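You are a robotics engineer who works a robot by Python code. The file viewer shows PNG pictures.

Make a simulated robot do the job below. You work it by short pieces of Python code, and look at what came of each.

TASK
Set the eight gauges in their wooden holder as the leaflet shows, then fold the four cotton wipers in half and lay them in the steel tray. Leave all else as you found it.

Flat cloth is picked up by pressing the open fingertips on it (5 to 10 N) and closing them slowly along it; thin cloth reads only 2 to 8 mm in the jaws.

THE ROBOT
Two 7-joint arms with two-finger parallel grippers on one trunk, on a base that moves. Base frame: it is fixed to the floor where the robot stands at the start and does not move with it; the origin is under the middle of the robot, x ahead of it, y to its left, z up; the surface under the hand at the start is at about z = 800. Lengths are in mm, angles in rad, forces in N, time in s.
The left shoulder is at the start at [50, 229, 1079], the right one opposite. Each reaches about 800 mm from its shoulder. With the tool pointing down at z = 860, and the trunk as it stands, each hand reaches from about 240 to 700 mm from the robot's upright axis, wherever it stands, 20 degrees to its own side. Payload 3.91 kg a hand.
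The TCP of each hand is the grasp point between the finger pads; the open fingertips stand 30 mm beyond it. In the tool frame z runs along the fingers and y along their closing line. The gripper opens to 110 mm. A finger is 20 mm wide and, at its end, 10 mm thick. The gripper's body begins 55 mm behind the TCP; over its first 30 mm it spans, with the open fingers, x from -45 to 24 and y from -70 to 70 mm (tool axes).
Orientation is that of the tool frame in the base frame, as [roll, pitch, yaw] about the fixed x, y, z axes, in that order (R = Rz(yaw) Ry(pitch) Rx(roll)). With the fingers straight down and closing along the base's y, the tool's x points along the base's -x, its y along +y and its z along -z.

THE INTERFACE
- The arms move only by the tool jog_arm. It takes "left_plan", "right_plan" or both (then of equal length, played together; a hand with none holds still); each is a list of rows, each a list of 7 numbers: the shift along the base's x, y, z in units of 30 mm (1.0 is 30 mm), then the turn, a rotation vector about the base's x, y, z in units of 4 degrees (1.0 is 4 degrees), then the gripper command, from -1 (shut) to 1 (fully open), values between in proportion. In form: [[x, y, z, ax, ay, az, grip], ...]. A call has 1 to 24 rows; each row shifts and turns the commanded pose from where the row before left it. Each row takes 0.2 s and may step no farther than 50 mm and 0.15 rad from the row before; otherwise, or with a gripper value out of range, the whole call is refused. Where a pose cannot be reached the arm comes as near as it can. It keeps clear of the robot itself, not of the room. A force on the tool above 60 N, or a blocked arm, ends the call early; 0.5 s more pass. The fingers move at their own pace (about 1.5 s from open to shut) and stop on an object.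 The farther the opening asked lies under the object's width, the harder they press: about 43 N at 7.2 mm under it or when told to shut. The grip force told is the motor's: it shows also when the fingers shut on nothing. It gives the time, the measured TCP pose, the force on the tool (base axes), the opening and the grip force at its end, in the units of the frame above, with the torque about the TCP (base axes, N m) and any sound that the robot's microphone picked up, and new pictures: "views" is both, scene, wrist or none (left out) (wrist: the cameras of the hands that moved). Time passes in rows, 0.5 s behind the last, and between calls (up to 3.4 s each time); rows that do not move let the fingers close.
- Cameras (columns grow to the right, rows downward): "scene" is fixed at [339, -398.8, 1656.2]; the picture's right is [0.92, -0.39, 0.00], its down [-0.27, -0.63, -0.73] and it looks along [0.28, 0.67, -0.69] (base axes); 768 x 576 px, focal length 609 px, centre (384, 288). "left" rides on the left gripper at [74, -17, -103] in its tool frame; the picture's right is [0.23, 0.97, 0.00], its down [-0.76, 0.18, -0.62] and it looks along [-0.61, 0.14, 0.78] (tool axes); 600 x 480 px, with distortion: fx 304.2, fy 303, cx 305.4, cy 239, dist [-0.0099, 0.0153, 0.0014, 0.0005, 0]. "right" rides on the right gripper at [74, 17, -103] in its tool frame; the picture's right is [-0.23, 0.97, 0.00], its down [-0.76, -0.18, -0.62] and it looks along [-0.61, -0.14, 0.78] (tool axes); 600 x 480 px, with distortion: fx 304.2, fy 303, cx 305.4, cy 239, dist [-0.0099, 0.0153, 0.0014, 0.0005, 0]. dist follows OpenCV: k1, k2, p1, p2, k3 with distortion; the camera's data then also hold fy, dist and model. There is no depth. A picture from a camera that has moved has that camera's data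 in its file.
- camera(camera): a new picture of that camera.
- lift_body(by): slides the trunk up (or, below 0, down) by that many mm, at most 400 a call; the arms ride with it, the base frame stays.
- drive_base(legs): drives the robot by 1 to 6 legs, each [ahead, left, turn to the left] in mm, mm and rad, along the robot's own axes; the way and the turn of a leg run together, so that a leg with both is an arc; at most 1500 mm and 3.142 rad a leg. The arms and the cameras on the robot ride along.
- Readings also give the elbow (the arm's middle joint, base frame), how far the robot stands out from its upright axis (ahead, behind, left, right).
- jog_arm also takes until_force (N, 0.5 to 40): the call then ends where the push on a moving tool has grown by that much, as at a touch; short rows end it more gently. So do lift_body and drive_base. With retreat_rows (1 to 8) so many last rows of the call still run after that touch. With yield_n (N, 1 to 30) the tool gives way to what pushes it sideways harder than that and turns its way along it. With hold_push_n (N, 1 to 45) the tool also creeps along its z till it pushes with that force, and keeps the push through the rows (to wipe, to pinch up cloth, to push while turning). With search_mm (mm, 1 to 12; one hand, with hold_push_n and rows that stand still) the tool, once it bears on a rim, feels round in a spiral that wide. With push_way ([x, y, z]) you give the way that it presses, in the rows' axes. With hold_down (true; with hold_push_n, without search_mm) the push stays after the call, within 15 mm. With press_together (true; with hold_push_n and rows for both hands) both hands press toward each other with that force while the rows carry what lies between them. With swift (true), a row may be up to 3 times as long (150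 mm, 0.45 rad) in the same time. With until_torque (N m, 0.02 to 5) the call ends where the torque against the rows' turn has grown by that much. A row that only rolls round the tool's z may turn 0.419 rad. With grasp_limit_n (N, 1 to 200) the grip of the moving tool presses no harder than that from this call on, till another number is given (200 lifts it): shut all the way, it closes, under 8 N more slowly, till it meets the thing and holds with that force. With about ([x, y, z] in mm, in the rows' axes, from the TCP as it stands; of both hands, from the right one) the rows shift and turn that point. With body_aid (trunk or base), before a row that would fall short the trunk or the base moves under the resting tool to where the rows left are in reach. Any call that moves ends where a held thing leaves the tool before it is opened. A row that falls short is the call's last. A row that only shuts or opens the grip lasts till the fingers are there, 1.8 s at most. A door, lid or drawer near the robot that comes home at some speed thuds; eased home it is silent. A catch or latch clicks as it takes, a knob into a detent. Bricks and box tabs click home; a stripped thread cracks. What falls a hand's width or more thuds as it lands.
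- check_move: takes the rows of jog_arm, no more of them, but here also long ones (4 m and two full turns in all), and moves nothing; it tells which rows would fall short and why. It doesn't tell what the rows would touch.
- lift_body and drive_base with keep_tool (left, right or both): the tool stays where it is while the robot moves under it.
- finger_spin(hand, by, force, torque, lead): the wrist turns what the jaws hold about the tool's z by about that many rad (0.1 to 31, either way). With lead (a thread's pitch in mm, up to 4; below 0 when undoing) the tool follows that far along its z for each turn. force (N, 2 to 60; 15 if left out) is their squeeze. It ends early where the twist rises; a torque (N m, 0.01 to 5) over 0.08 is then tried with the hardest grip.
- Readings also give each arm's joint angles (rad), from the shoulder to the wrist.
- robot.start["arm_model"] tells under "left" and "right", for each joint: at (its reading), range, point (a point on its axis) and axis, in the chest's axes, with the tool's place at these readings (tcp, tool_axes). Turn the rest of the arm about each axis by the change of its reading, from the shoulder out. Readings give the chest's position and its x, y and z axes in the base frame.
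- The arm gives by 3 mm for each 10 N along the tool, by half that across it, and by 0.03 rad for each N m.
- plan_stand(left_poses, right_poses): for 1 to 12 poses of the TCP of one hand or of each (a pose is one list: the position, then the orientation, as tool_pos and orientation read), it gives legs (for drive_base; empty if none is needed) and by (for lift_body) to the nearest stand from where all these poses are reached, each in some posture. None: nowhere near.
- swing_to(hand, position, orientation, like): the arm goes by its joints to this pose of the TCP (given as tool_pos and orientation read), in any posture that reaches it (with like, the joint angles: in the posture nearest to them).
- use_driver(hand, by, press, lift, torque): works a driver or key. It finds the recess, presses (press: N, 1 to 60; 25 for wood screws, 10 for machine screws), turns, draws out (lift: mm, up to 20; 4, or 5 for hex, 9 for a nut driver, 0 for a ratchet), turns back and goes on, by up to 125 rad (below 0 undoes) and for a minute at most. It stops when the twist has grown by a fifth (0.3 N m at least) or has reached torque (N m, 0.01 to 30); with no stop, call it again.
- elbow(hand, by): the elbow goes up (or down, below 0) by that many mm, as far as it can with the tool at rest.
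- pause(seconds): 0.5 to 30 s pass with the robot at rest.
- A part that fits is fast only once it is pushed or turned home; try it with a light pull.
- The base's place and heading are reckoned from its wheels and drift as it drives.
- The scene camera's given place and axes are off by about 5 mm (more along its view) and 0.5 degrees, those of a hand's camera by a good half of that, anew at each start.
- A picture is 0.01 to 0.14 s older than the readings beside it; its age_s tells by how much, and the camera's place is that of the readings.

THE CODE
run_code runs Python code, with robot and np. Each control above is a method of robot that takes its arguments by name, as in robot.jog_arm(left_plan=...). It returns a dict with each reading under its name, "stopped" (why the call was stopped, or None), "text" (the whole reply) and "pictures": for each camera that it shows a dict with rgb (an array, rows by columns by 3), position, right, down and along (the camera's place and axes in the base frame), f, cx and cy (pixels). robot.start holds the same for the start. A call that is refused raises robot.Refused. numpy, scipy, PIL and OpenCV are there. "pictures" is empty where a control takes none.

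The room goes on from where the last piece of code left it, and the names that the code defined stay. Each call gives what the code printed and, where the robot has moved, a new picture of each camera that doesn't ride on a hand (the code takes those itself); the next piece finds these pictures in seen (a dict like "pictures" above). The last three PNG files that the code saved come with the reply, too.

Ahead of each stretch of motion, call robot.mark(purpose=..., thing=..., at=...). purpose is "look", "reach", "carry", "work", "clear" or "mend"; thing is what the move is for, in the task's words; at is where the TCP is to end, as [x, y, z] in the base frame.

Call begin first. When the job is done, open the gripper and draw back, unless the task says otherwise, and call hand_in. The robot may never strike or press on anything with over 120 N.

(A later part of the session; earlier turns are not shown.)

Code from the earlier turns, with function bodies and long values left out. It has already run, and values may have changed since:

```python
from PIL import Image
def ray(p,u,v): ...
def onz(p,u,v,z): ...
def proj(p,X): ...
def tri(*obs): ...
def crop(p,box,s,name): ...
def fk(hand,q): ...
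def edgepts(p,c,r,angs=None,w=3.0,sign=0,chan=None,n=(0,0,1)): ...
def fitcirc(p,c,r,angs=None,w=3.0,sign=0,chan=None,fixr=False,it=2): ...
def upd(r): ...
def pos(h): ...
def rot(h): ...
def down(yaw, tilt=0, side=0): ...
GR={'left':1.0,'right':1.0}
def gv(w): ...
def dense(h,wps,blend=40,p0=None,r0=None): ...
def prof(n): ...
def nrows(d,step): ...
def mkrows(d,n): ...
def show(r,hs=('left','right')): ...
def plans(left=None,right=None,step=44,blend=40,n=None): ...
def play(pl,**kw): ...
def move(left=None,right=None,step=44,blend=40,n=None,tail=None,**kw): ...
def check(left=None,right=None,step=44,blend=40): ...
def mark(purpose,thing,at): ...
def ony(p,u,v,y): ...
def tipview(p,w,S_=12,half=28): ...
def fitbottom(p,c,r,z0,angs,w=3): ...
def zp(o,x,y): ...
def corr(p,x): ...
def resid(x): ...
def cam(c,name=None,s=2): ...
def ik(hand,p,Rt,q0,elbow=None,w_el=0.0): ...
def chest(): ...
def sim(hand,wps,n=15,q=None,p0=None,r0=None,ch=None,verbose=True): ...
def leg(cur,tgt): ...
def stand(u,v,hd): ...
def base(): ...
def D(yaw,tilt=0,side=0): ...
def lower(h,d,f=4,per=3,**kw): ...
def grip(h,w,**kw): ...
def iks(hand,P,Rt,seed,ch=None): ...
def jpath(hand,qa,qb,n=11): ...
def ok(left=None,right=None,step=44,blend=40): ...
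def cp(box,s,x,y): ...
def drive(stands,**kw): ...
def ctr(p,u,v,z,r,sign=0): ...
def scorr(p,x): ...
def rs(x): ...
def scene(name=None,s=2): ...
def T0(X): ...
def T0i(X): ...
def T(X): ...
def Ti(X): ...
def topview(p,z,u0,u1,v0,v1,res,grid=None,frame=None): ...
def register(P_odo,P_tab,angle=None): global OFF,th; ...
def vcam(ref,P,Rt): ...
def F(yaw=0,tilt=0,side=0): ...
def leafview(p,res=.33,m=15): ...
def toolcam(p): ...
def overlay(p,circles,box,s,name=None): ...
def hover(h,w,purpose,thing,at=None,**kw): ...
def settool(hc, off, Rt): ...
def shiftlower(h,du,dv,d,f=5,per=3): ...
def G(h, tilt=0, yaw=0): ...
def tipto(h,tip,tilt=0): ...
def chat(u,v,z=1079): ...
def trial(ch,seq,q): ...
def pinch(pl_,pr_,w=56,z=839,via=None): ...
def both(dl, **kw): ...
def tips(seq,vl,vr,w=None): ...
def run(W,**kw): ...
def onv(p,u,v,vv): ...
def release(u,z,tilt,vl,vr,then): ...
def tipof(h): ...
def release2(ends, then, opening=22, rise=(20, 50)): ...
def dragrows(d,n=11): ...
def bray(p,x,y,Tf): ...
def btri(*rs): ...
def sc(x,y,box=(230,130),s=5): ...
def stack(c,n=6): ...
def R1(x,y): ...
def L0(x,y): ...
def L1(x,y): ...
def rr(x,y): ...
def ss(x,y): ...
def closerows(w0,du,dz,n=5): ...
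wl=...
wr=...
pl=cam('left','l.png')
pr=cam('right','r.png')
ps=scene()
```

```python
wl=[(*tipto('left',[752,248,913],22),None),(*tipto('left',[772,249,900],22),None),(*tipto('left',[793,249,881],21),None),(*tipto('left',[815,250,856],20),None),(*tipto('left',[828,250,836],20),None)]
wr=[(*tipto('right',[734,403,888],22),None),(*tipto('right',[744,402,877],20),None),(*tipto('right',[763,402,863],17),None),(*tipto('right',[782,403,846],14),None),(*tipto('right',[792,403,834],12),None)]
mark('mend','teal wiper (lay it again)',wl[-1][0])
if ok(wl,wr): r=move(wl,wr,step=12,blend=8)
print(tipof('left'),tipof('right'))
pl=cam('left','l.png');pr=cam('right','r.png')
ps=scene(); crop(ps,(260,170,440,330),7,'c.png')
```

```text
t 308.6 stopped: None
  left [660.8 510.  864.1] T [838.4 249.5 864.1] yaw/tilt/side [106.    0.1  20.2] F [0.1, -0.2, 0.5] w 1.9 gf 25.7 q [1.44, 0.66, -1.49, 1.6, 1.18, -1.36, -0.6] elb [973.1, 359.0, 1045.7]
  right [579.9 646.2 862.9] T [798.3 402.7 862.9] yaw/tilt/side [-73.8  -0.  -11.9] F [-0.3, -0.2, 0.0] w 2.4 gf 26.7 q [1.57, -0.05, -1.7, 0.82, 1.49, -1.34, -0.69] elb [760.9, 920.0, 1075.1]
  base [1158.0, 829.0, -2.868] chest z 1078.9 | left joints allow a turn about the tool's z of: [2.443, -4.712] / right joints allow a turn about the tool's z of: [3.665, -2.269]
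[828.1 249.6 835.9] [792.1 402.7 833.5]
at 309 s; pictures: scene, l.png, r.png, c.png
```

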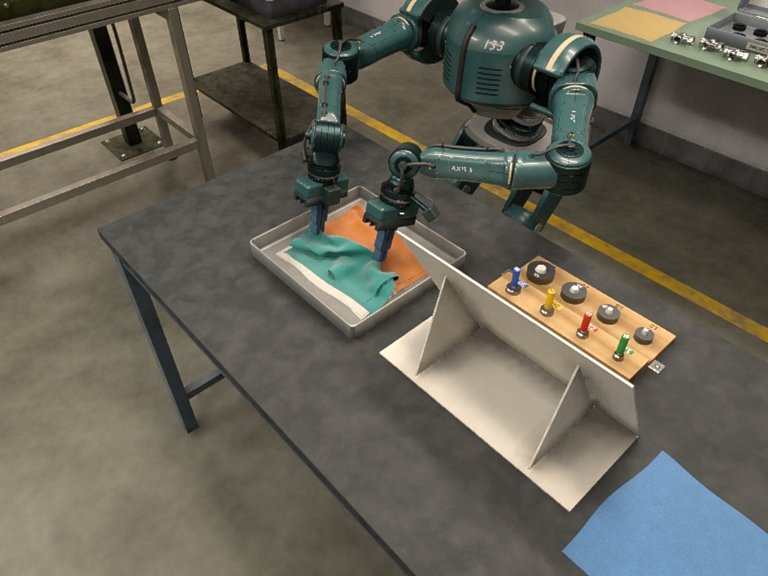

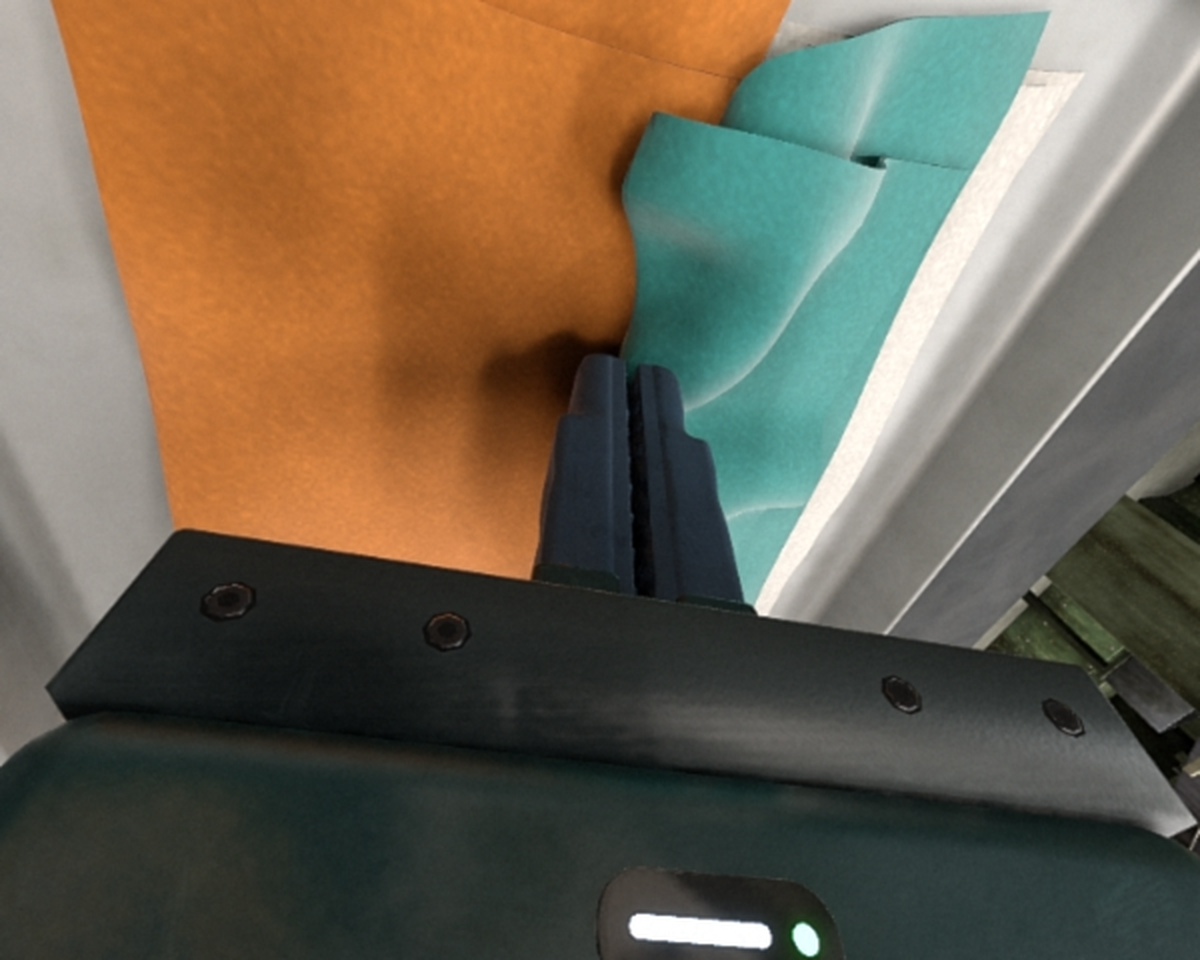

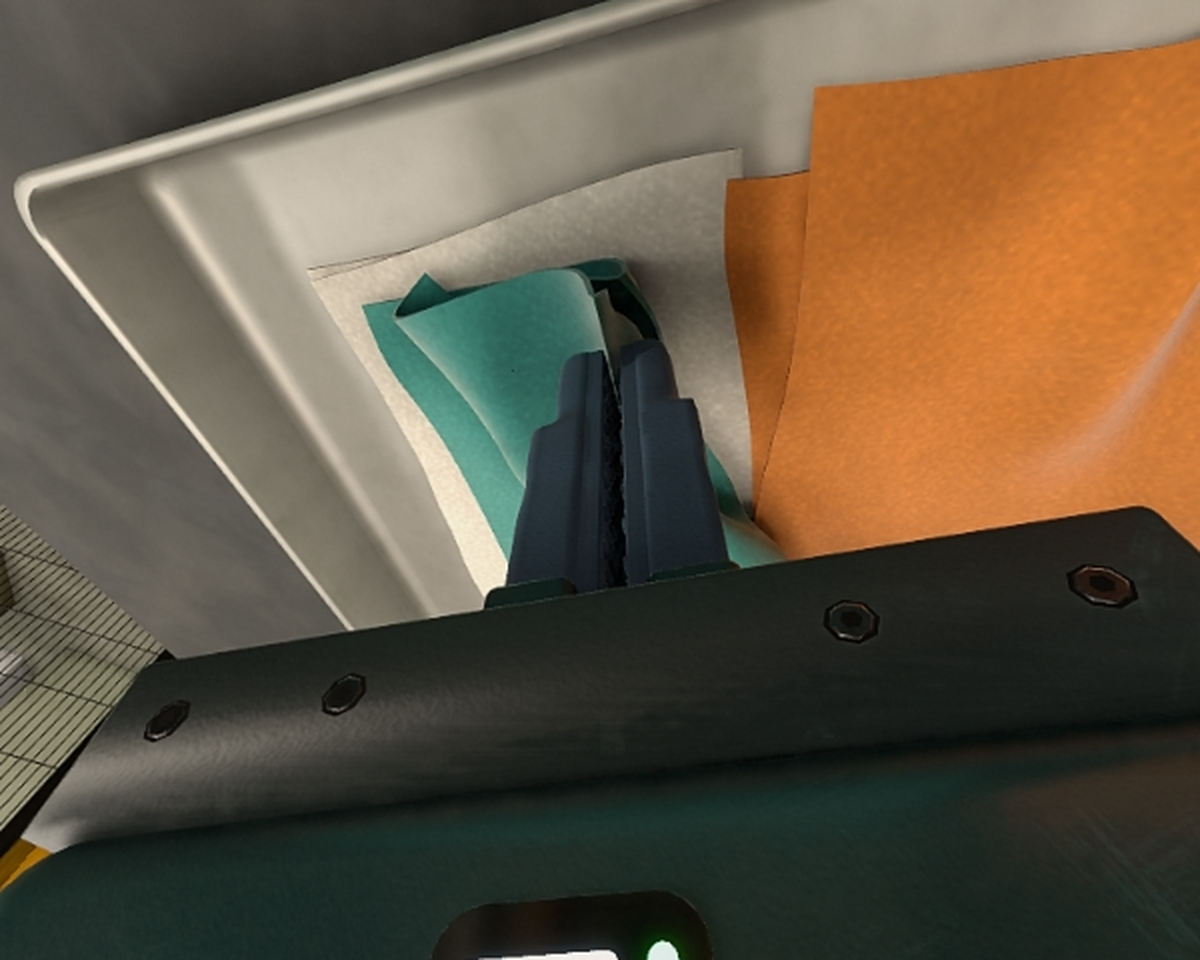

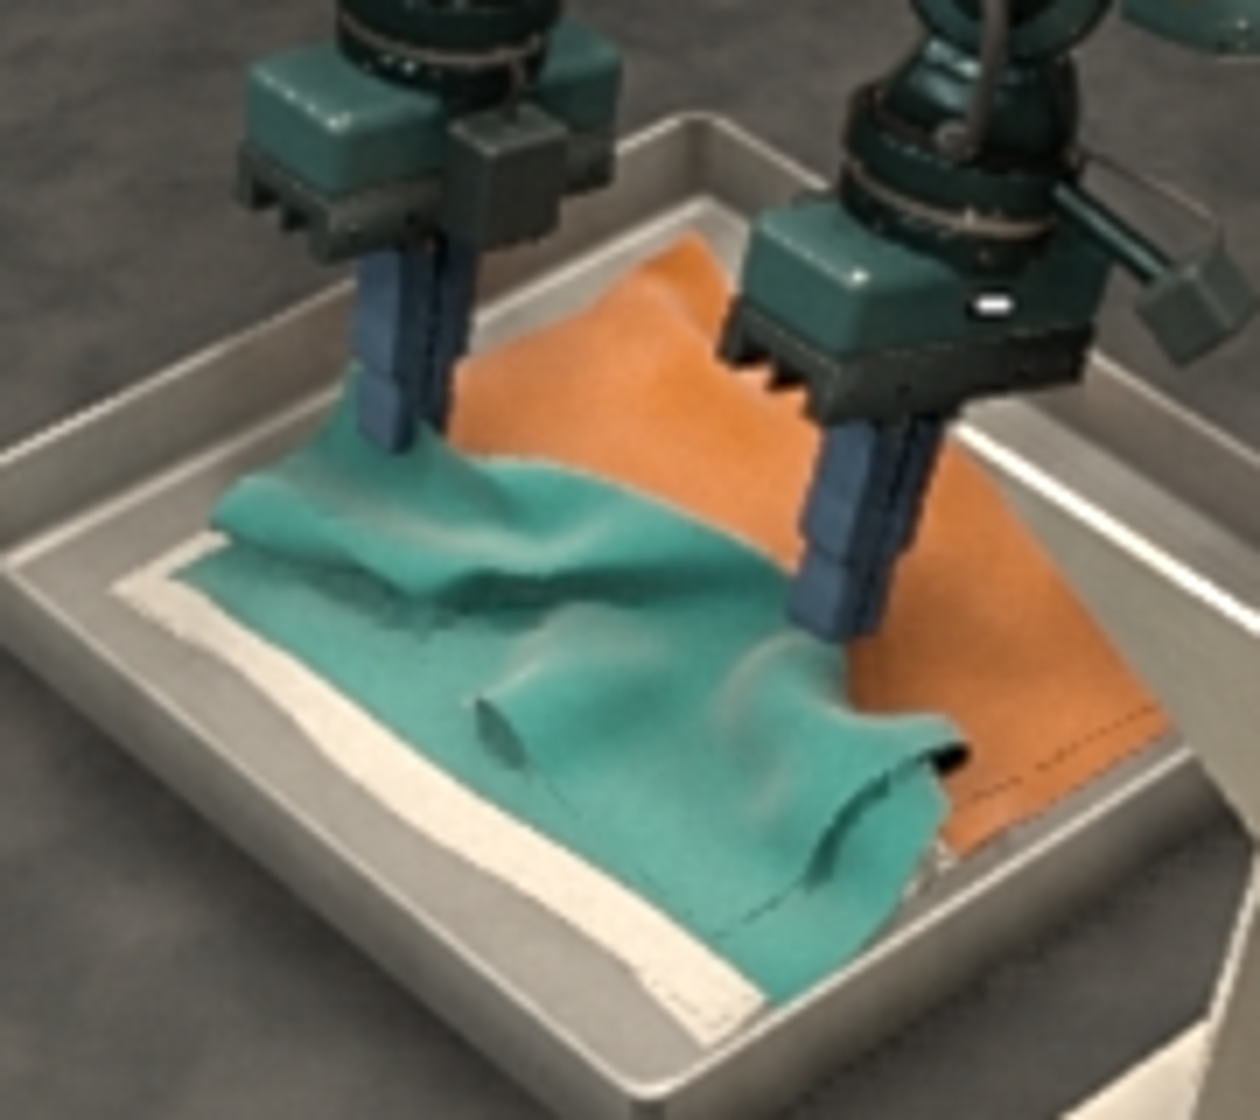

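```python
wl=[(*tipto('left',[829,250,837],20),22),(*tipto('left',[830,246,862],20),26),(*tipto('left',[775,200,885],18),32)]
wr=[(*tipto('right',[793,403,835],12),22),(*tipto('right',[795,403,865],14),26),(*tipto('right',[765,405,885],18),32)]
rows=[[0]*6+[gv(12)],[0]*6+[gv(22)],[0]*6+[gv(22)]]
GR['left']=GR['right']=gv(22)
P=plans(wl[1:],wr[1:],step=22,blend=20)
mark('mend','teal wiper (take it near its hem)',wl[-1][0])
if ok(wl[1:],wr[1:]): r=play({k:rows+v for k,v in P.items()})
print(tipof('left'),tipof('right'))
plA=stack('left');prA=stack('right')
crop(plA,(100,20,500,320),3.5,'l.png');crop(prA,(100,20,500,320),3.5,'r.png')
psA=scene(); crop(psA,(270,200,420,330),9,'c.png')
```

```text
t 316.3 stopped: None
  left [621.9 447.9 914.1] T [783.9 200.6 914.1] yaw/tilt/side [105.8   0.2  17.7] F [0.3, -0.3, 0.4] w 30.5 gf 0.0 q [1.53, 0.62, -1.44, 1.29, 1.32, -1.41, -0.9] elb [962.0, 367.0, 1070.1]
  right [556.2 642.2 913.8] T [774.4 405.4 913.8] yaw/tilt/side [-74.3  -0.  -18. ] F [-0.1, -0.4, -0.4] w 32.4 gf 0.0 q [1.65, -0.05, -1.69, 0.8, 1.48, -1.33, -0.7] elb [761.9, 919.0, 1102.2]
  base [1158.0, 829.0, -2.868] chest z 1079.0 | left joints allow a turn about the tool's z of: [2.094, -4.014] / right joints allow a turn about the tool's z of: [3.665, -2.269]
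[774.8 200.7 885.5] [765.1 405.5 885.3]
at 316 s; pictures: scene, l.png, r.png, c.png
```

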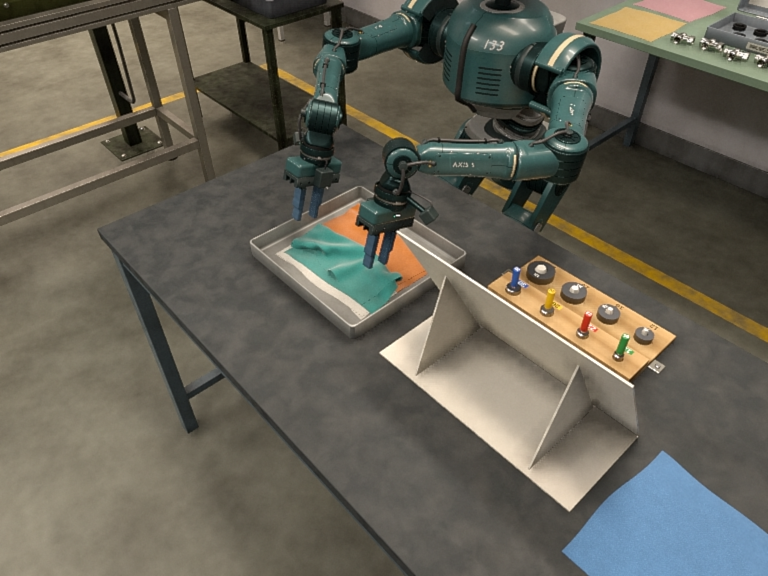

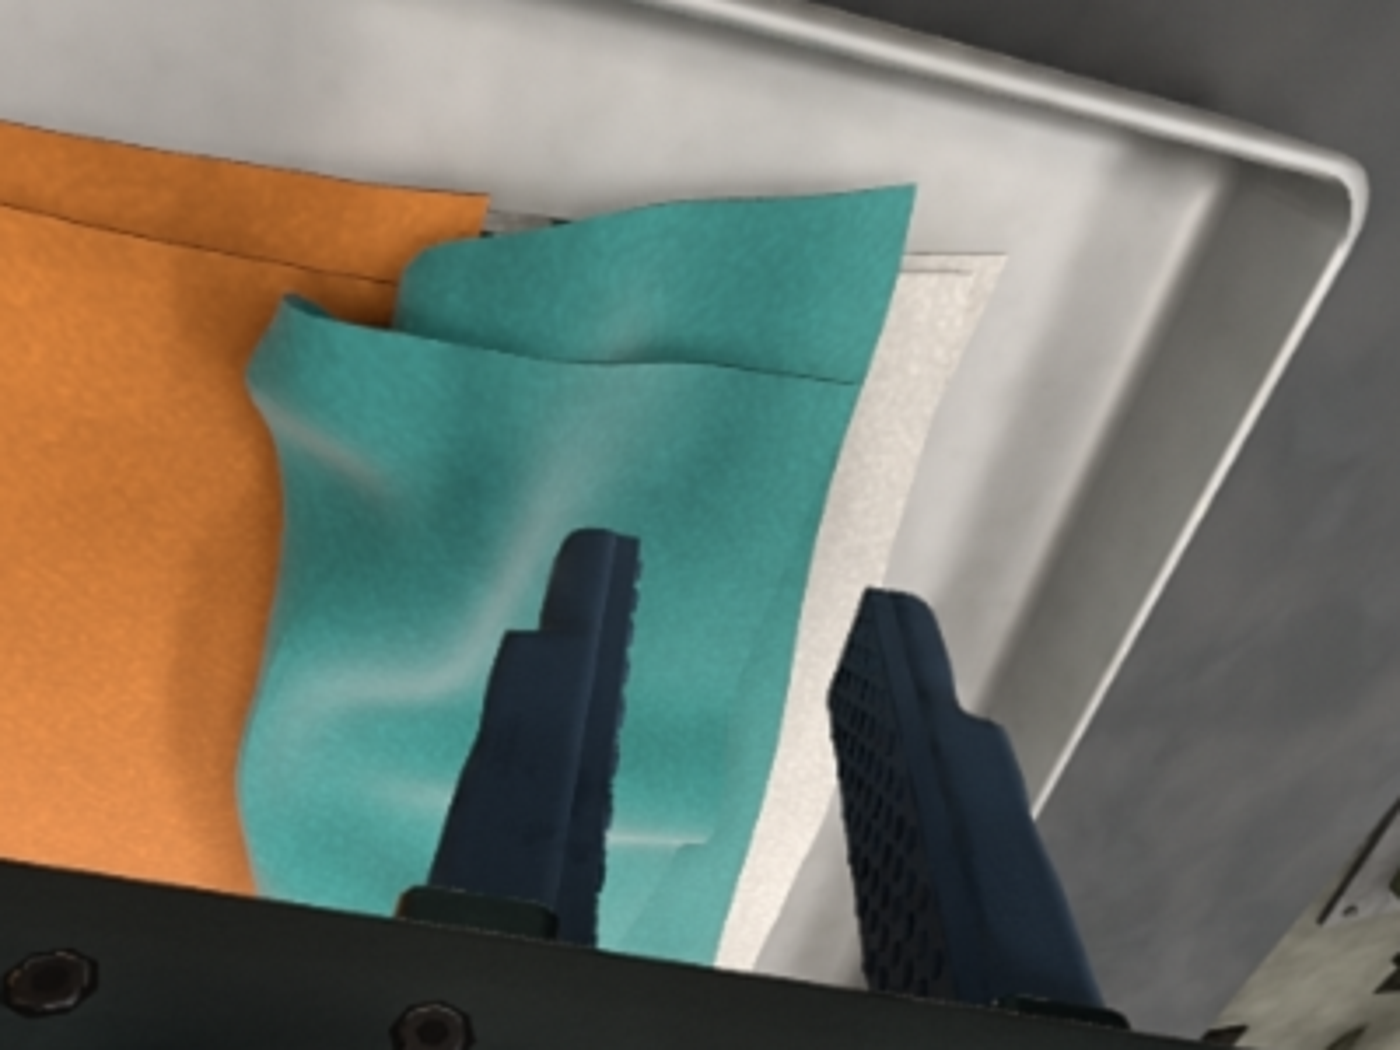

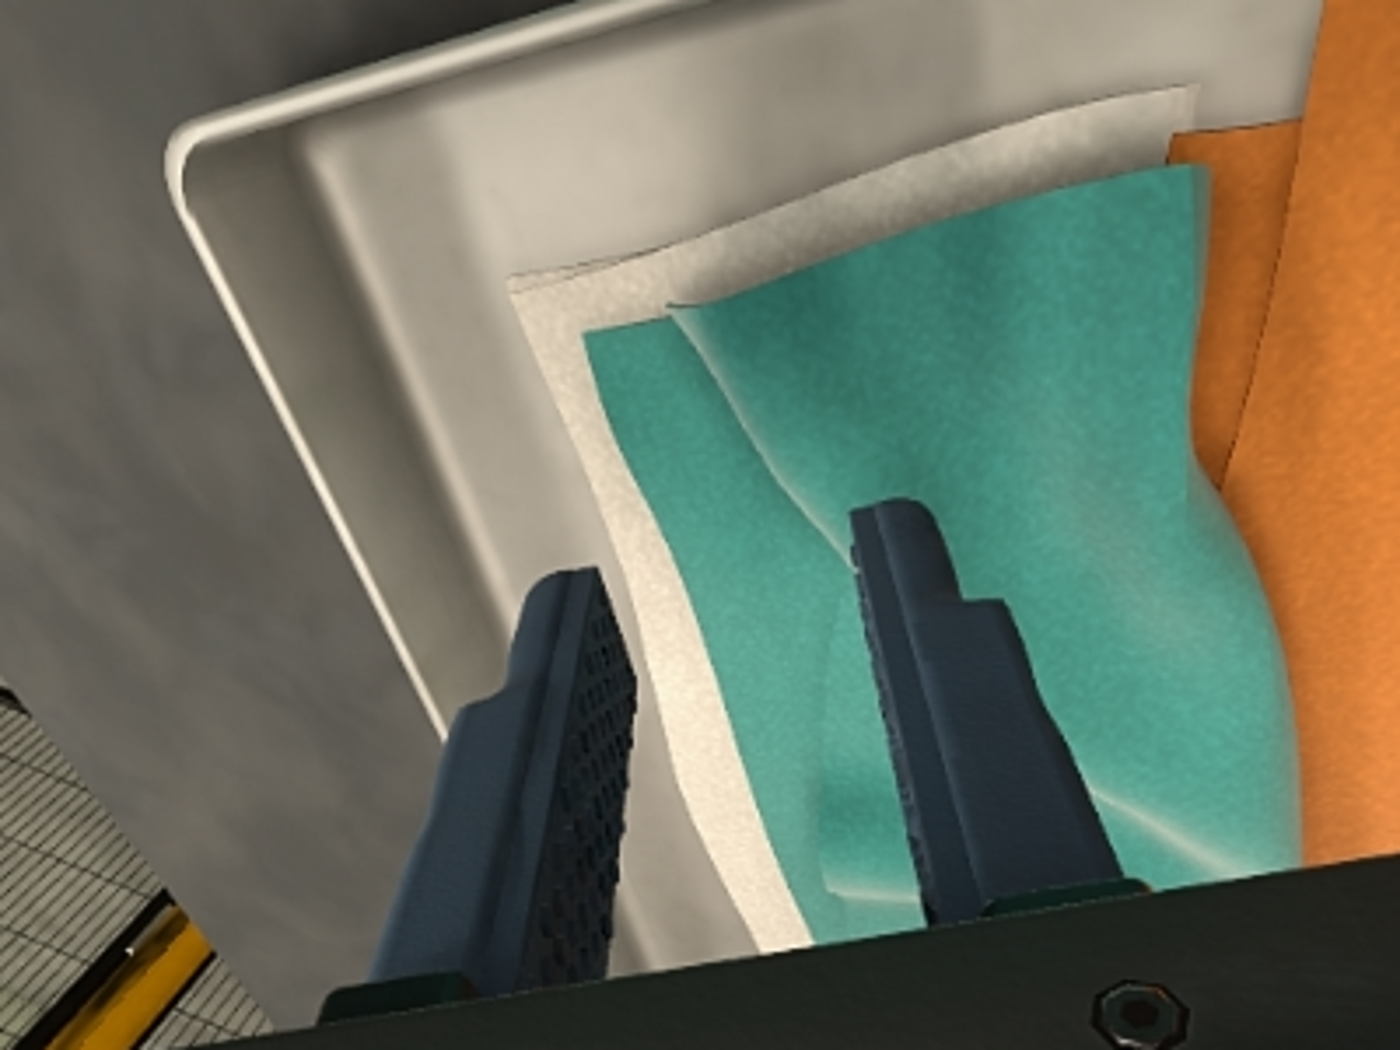

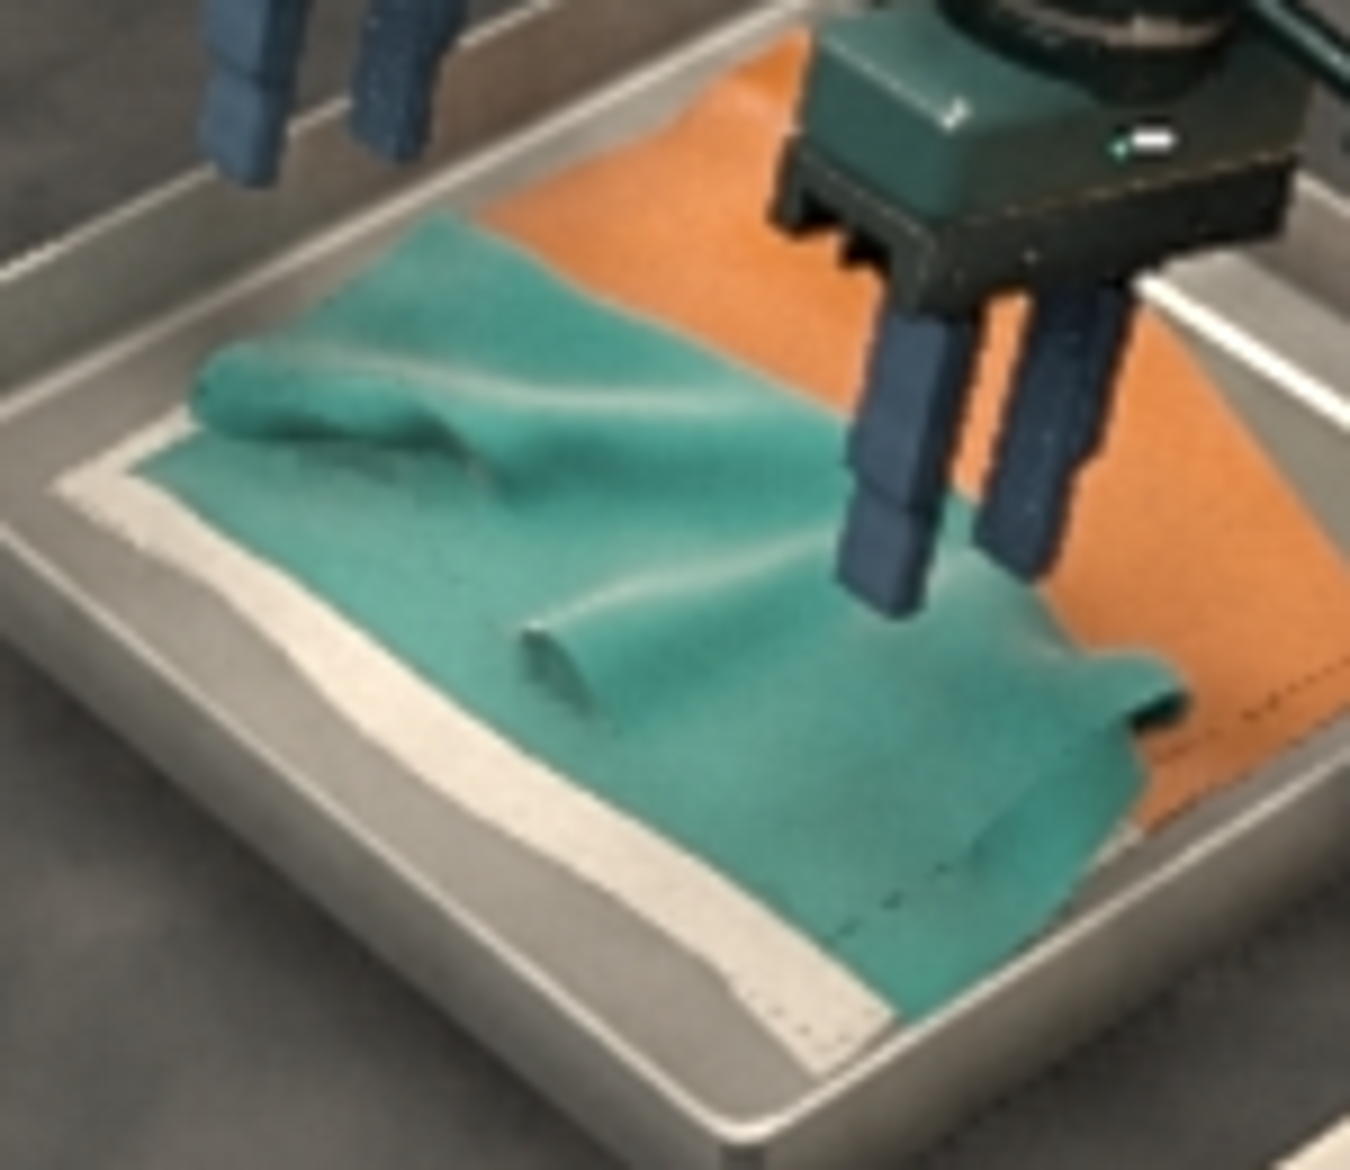

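```python
def ra(x,y): return bray(prA,100+x/3.5-.5,20+y/3.5-.5,T)
def la(x,y): return bray(plA,100+x/3.5-.5,20+y/3.5-.5,T)
def sa(x,y,off=(0,0,0)):
    o,d=bray(psA,270+x/9-.5,200+y/9-.5,T0);return o+np.array(off,float),d
def onzb(r_,z): o,d=r_;return (o+d*(z-o[2])/d[2])
# align the scene camera locally on the white wiper's corners
offR=onzb(ra(510,277),804)-onzb(sa(50,487),804); offL=onzb(la(1006,255),808)-onzb(sa(822,1078),808)
print('off',offR.round(1),offL.round(1))
print('R bottom corner',btri(ra(583,332),sa(127,470,offR)))
print('R fold tip',btri(ra(1207,167),sa(443,214,offR)))
print('R roll',btri(ra(668,305),sa(190,400,offR)))
print('L fold tip',btri(la(290,293),sa(1187,692,offL)))
print('L top corner',btri(la(858,382),sa(835,940,offL)))
print('L bottom corner',onzb(la(916,183),807).round(1))
print('L bottom lobe',btri(la(430,245),sa(1145,785,offL)))
a=topview(plA,815,680,900,130,300,0.25,20);b=topview(prA,812,680,900,300,470,0.25,20)
Image.fromarray(np.hstack([b,a])).save('tv.png')
```

```text
off [-1.8  2.7  0. ] [-2.5 13.3  0. ]
R bottom corner (array([712.8, 422. , 808.3]), [0.3, 0.3])
R fold tip (array([822.7, 435.4, 822.7]), [0.8, 0.8])
R roll (array([735.3, 426.2, 815.3]), [0.5, 0.5])
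L fold tip (array([832.6, 184.6, 826.3]), [1.7, 1.7])
L top corner (array([729. , 189.7, 813.4]), [0.2, 0.2])
L bottom corner [726.  154.7 807. ]
L bottom lobe (array([811.8, 177. , 816. ]), [1.1, 1.1])
at 316 s; pictures: tv.png
```

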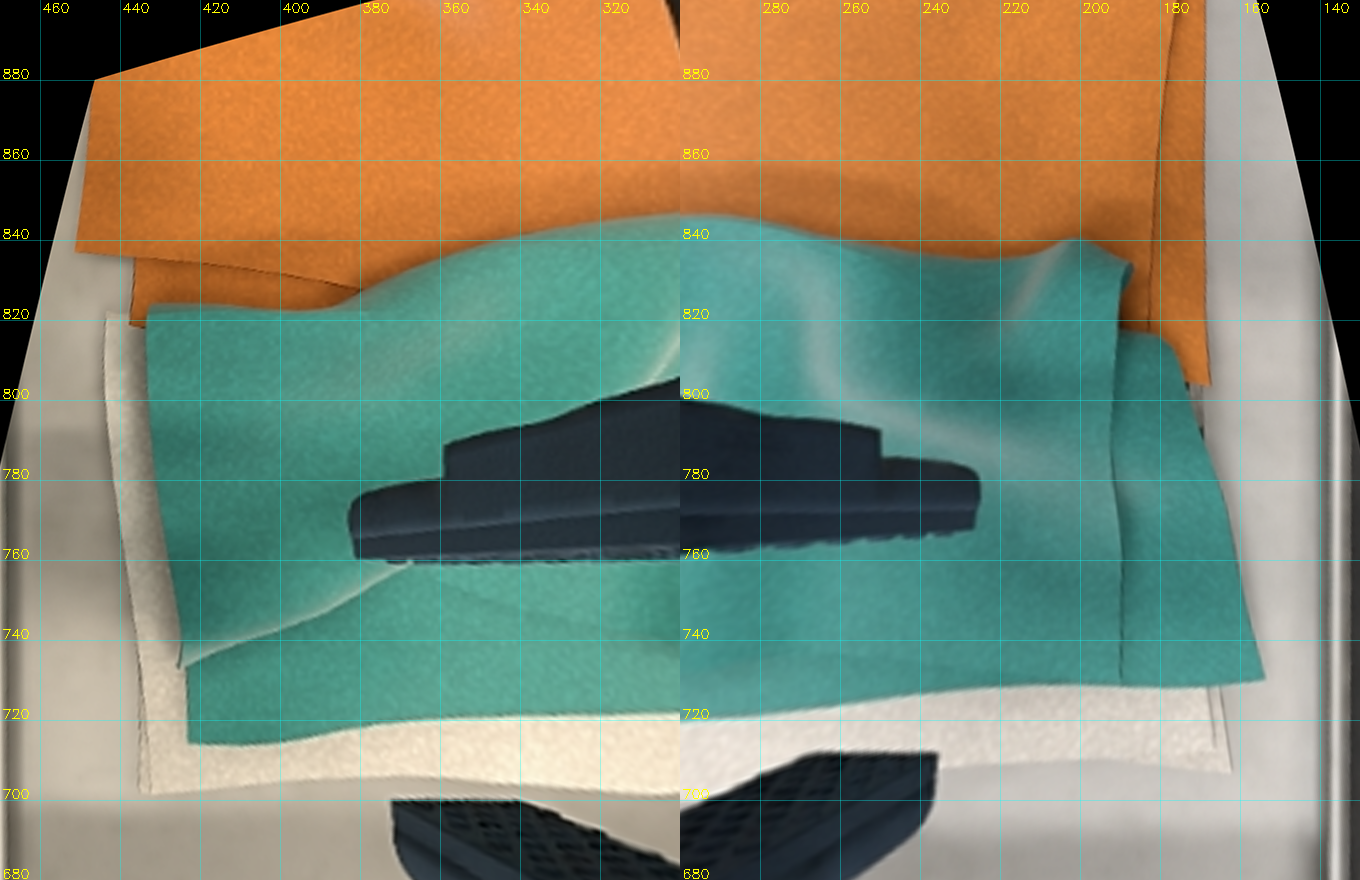

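```python
wl=[(*tipto('left',[838,213,850],8),28),(*tipto('left',[839,213,818.5],8),28)]
wr=[(*tipto('right',[820,408,850],8),28),(*tipto('right',[821,408,819],8),28)]
mark('mend','teal wiper (take up its fold)',wl[-1][0])
if ok(wl,wr): r=move(wl,wr,step=22,blend=20)
print(tipof('left'),tipof('right'))
pl=cam('left');pr=cam('right')
crop(pl,(100,40,500,320),3,'l.png');crop(pr,(100,40,500,320),3,'r.png')
ps=scene(); crop(ps,(280,190,440,330),8,'c.png')
```

```text
t 318.2 stopped: None
  left [675.2 476.1 848.1] T [842.9 212.9 848.1] yaw/tilt/side [106.2  -0.2   8.3] F [0.1, -0.2, 0.5] w 27.3 gf 0.0 q [1.44, 0.66, -1.5, 1.44, 1.36, -1.45, -0.78] elb [974.0, 357.9, 1045.7]
  right [604.7 658.9 848.9] T [825.7 408.1 848.9] yaw/tilt/side [-73.9   0.1  -8.1] F [-0.4, -0.2, 0.0] w 29.4 gf 0.1 q [1.56, 0.01, -1.72, 0.96, 1.53, -1.36, -0.62] elb [754.1, 937.9, 1073.1]
  base [1158.0, 829.0, -2.868] chest z 1078.5 | left joints allow a turn about the tool's z of: [2.094, -3.84] / right joints allow a turn about the tool's z of: [3.665, -2.269]
[838.6 212.8 818.4] [821.4 408.  819.2]
at 318 s; pictures: scene, l.png, r.png, c.png
```

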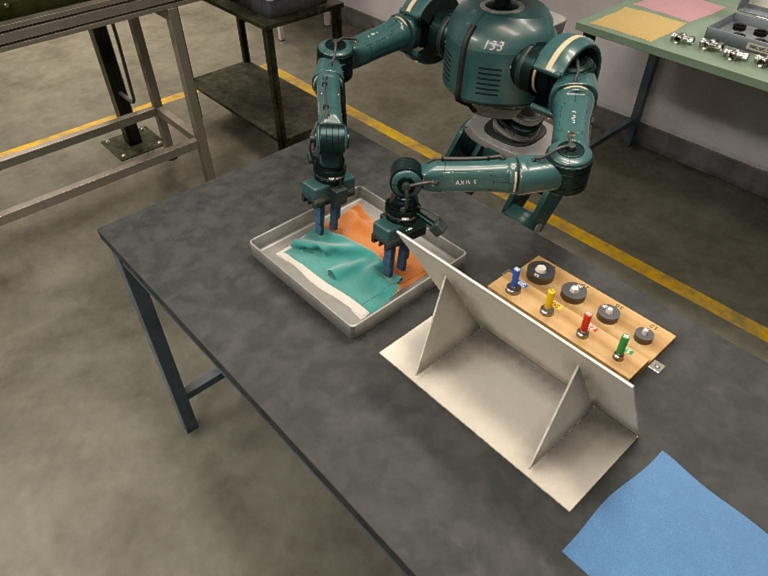

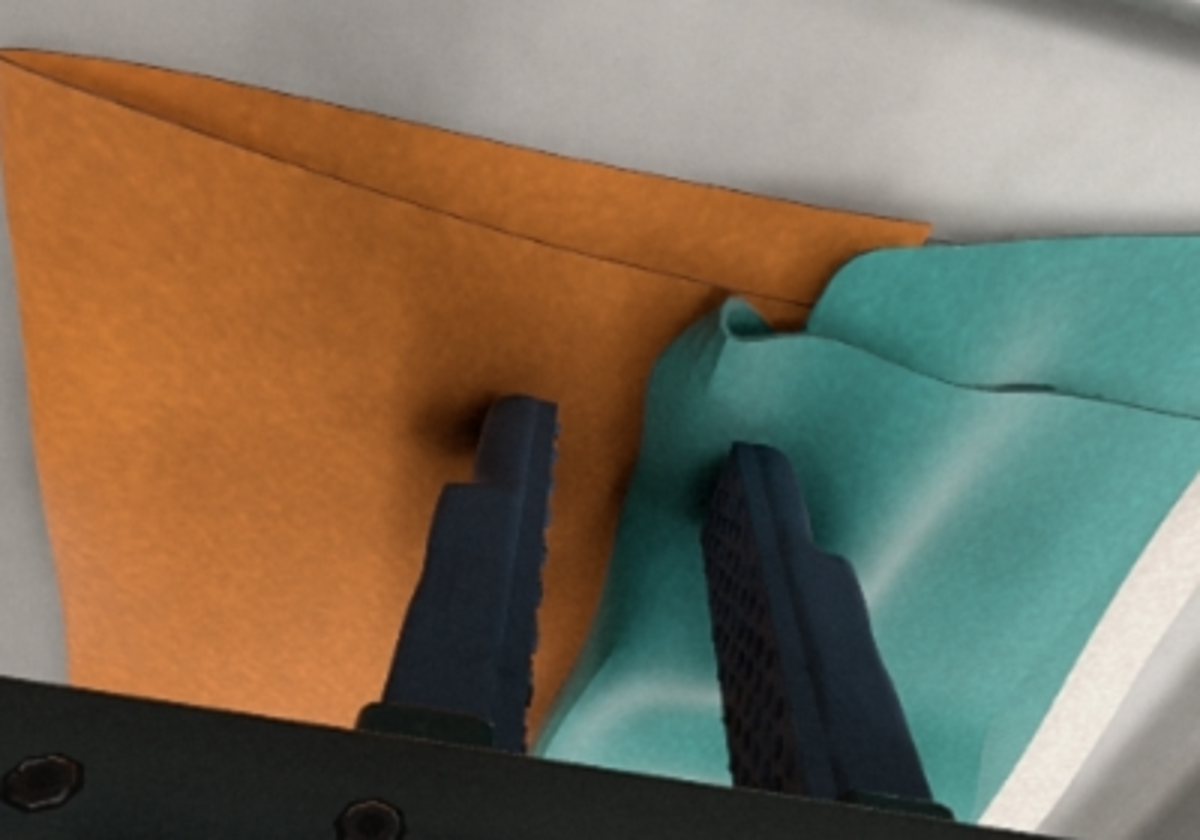

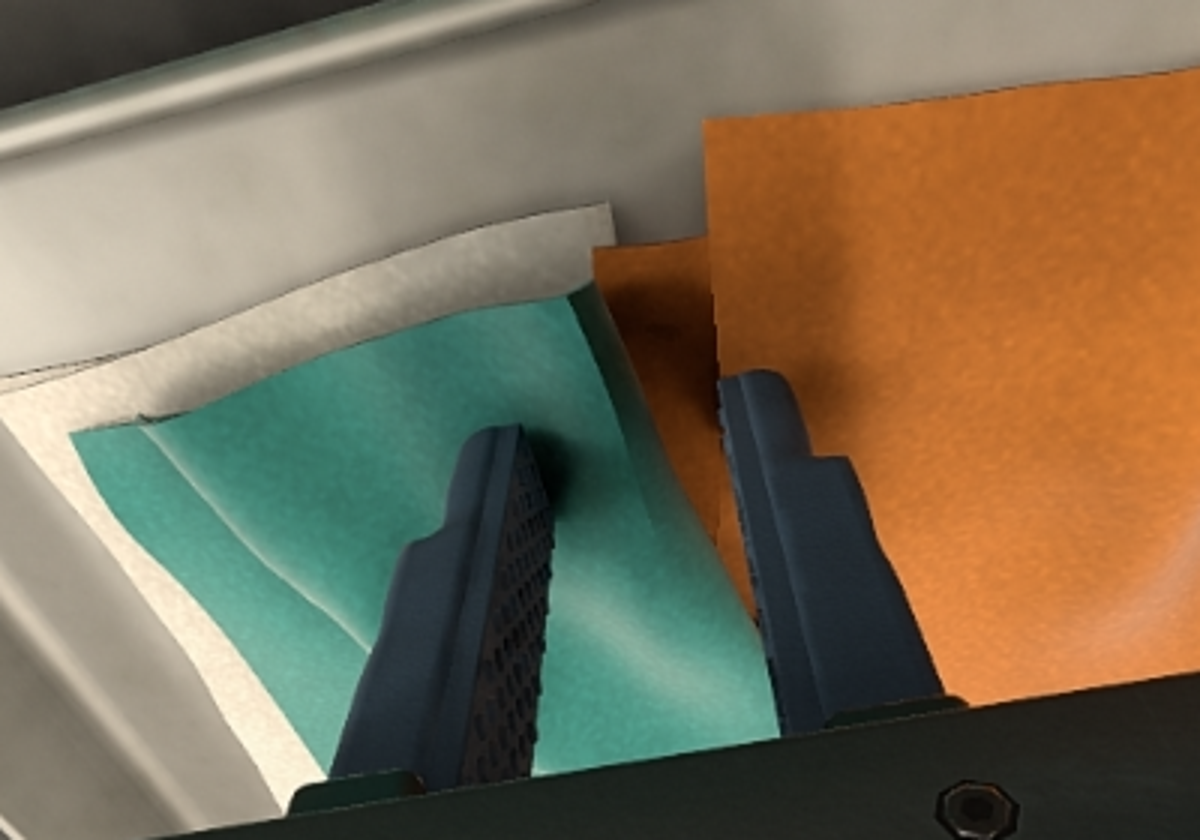

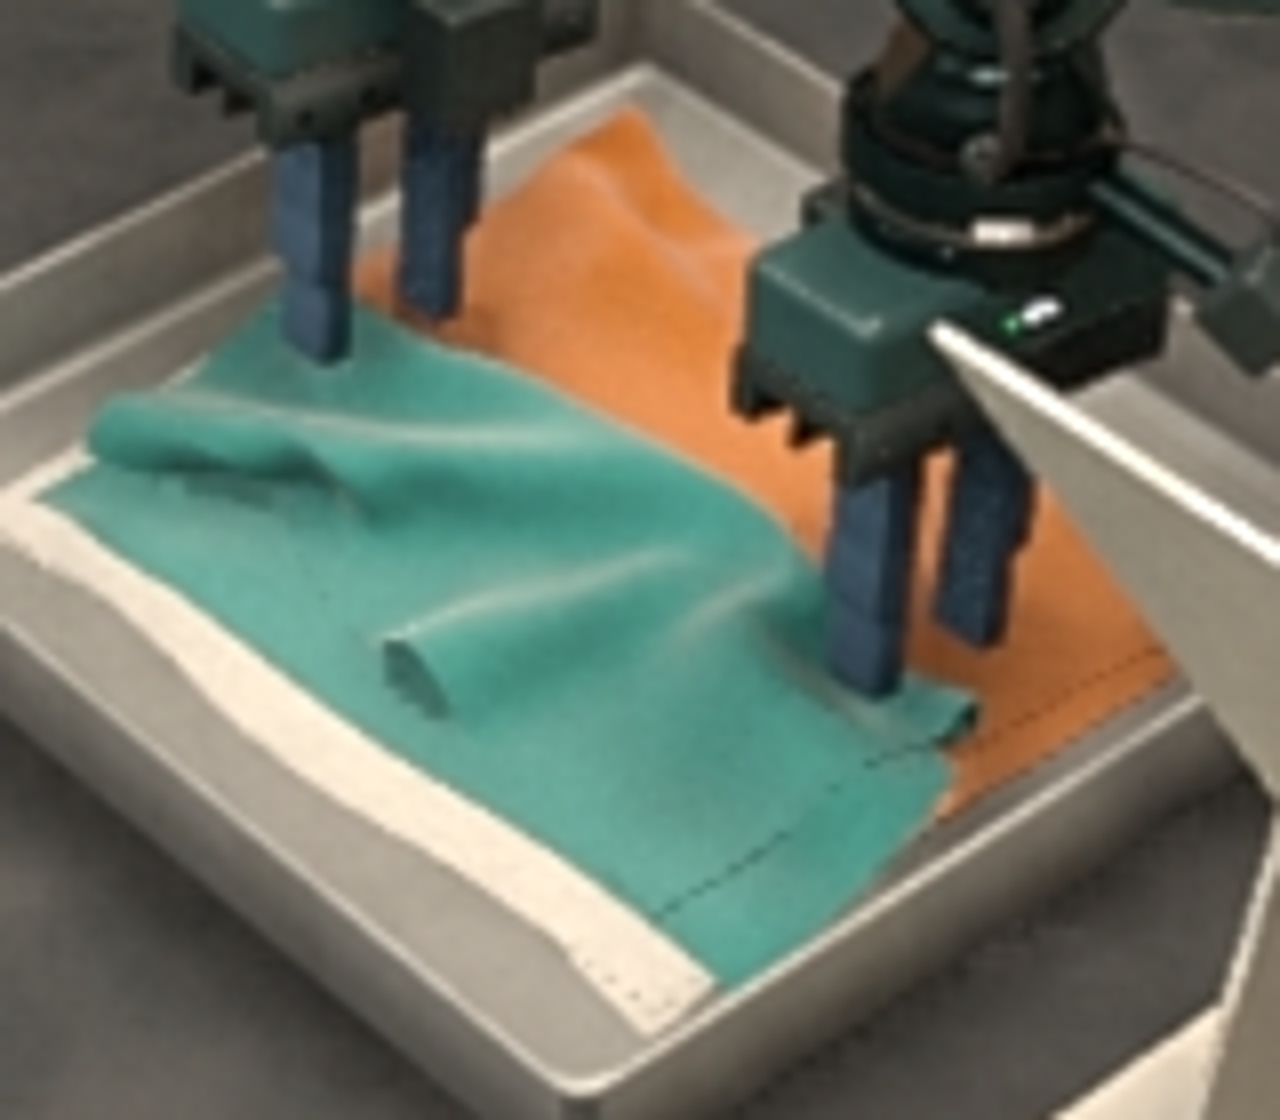

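```python
L_=[[0,0,-2.3/30,0,0,0,gv(27)]]+closerows(27,-12,-1.5)
R_=[[0,0,-0.5/30,0,0,0,gv(29)]]+closerows(29,-13,-2)
r=play({'left_plan':L_,'right_plan':R_})
print(tipof('left'),tipof('right'))
pl=cam('left');pr=cam('right')
crop(pl,(100,40,500,320),3,'l.png');crop(pr,(100,40,500,320),3,'r.png')
ps=scene(); crop(ps,(280,190,440,330),8,'c.png')
```

```text
t 320.1 stopped: None
  left [664.3 472.8 844.5] T [831.5 212.8 844.5] yaw/tilt/side [106.2  -0.2   8.3] F [0.4, -0.3, 1.0] w 0.0 gf 9.1 q [1.43, 0.63, -1.49, 1.37, 1.36, -1.44, -0.82] elb [966.9, 365.1, 1042.9]
  right [592.2 655.2 846.6] T [812.6 408.  846.6] yaw/tilt/side [-73.9   0.1  -8.1] F [0.0, -0.2, 0.3] w 2.2 gf 28.3 q [1.55, -0.03, -1.71, 0.85, 1.54, -1.36, -0.69] elb [758.0, 926.1, 1069.0]
  base [1158.0, 829.0, -2.868] chest z 1078.5 | left joints allow a turn about the tool's z of: [2.094, -3.84] / right joints allow a turn about the tool's z of: [3.665, -2.269]
[827.2 212.7 814.8] [808.4 407.9 816.9]
at 320 s; pictures: scene, l.png, r.png, c.png
```

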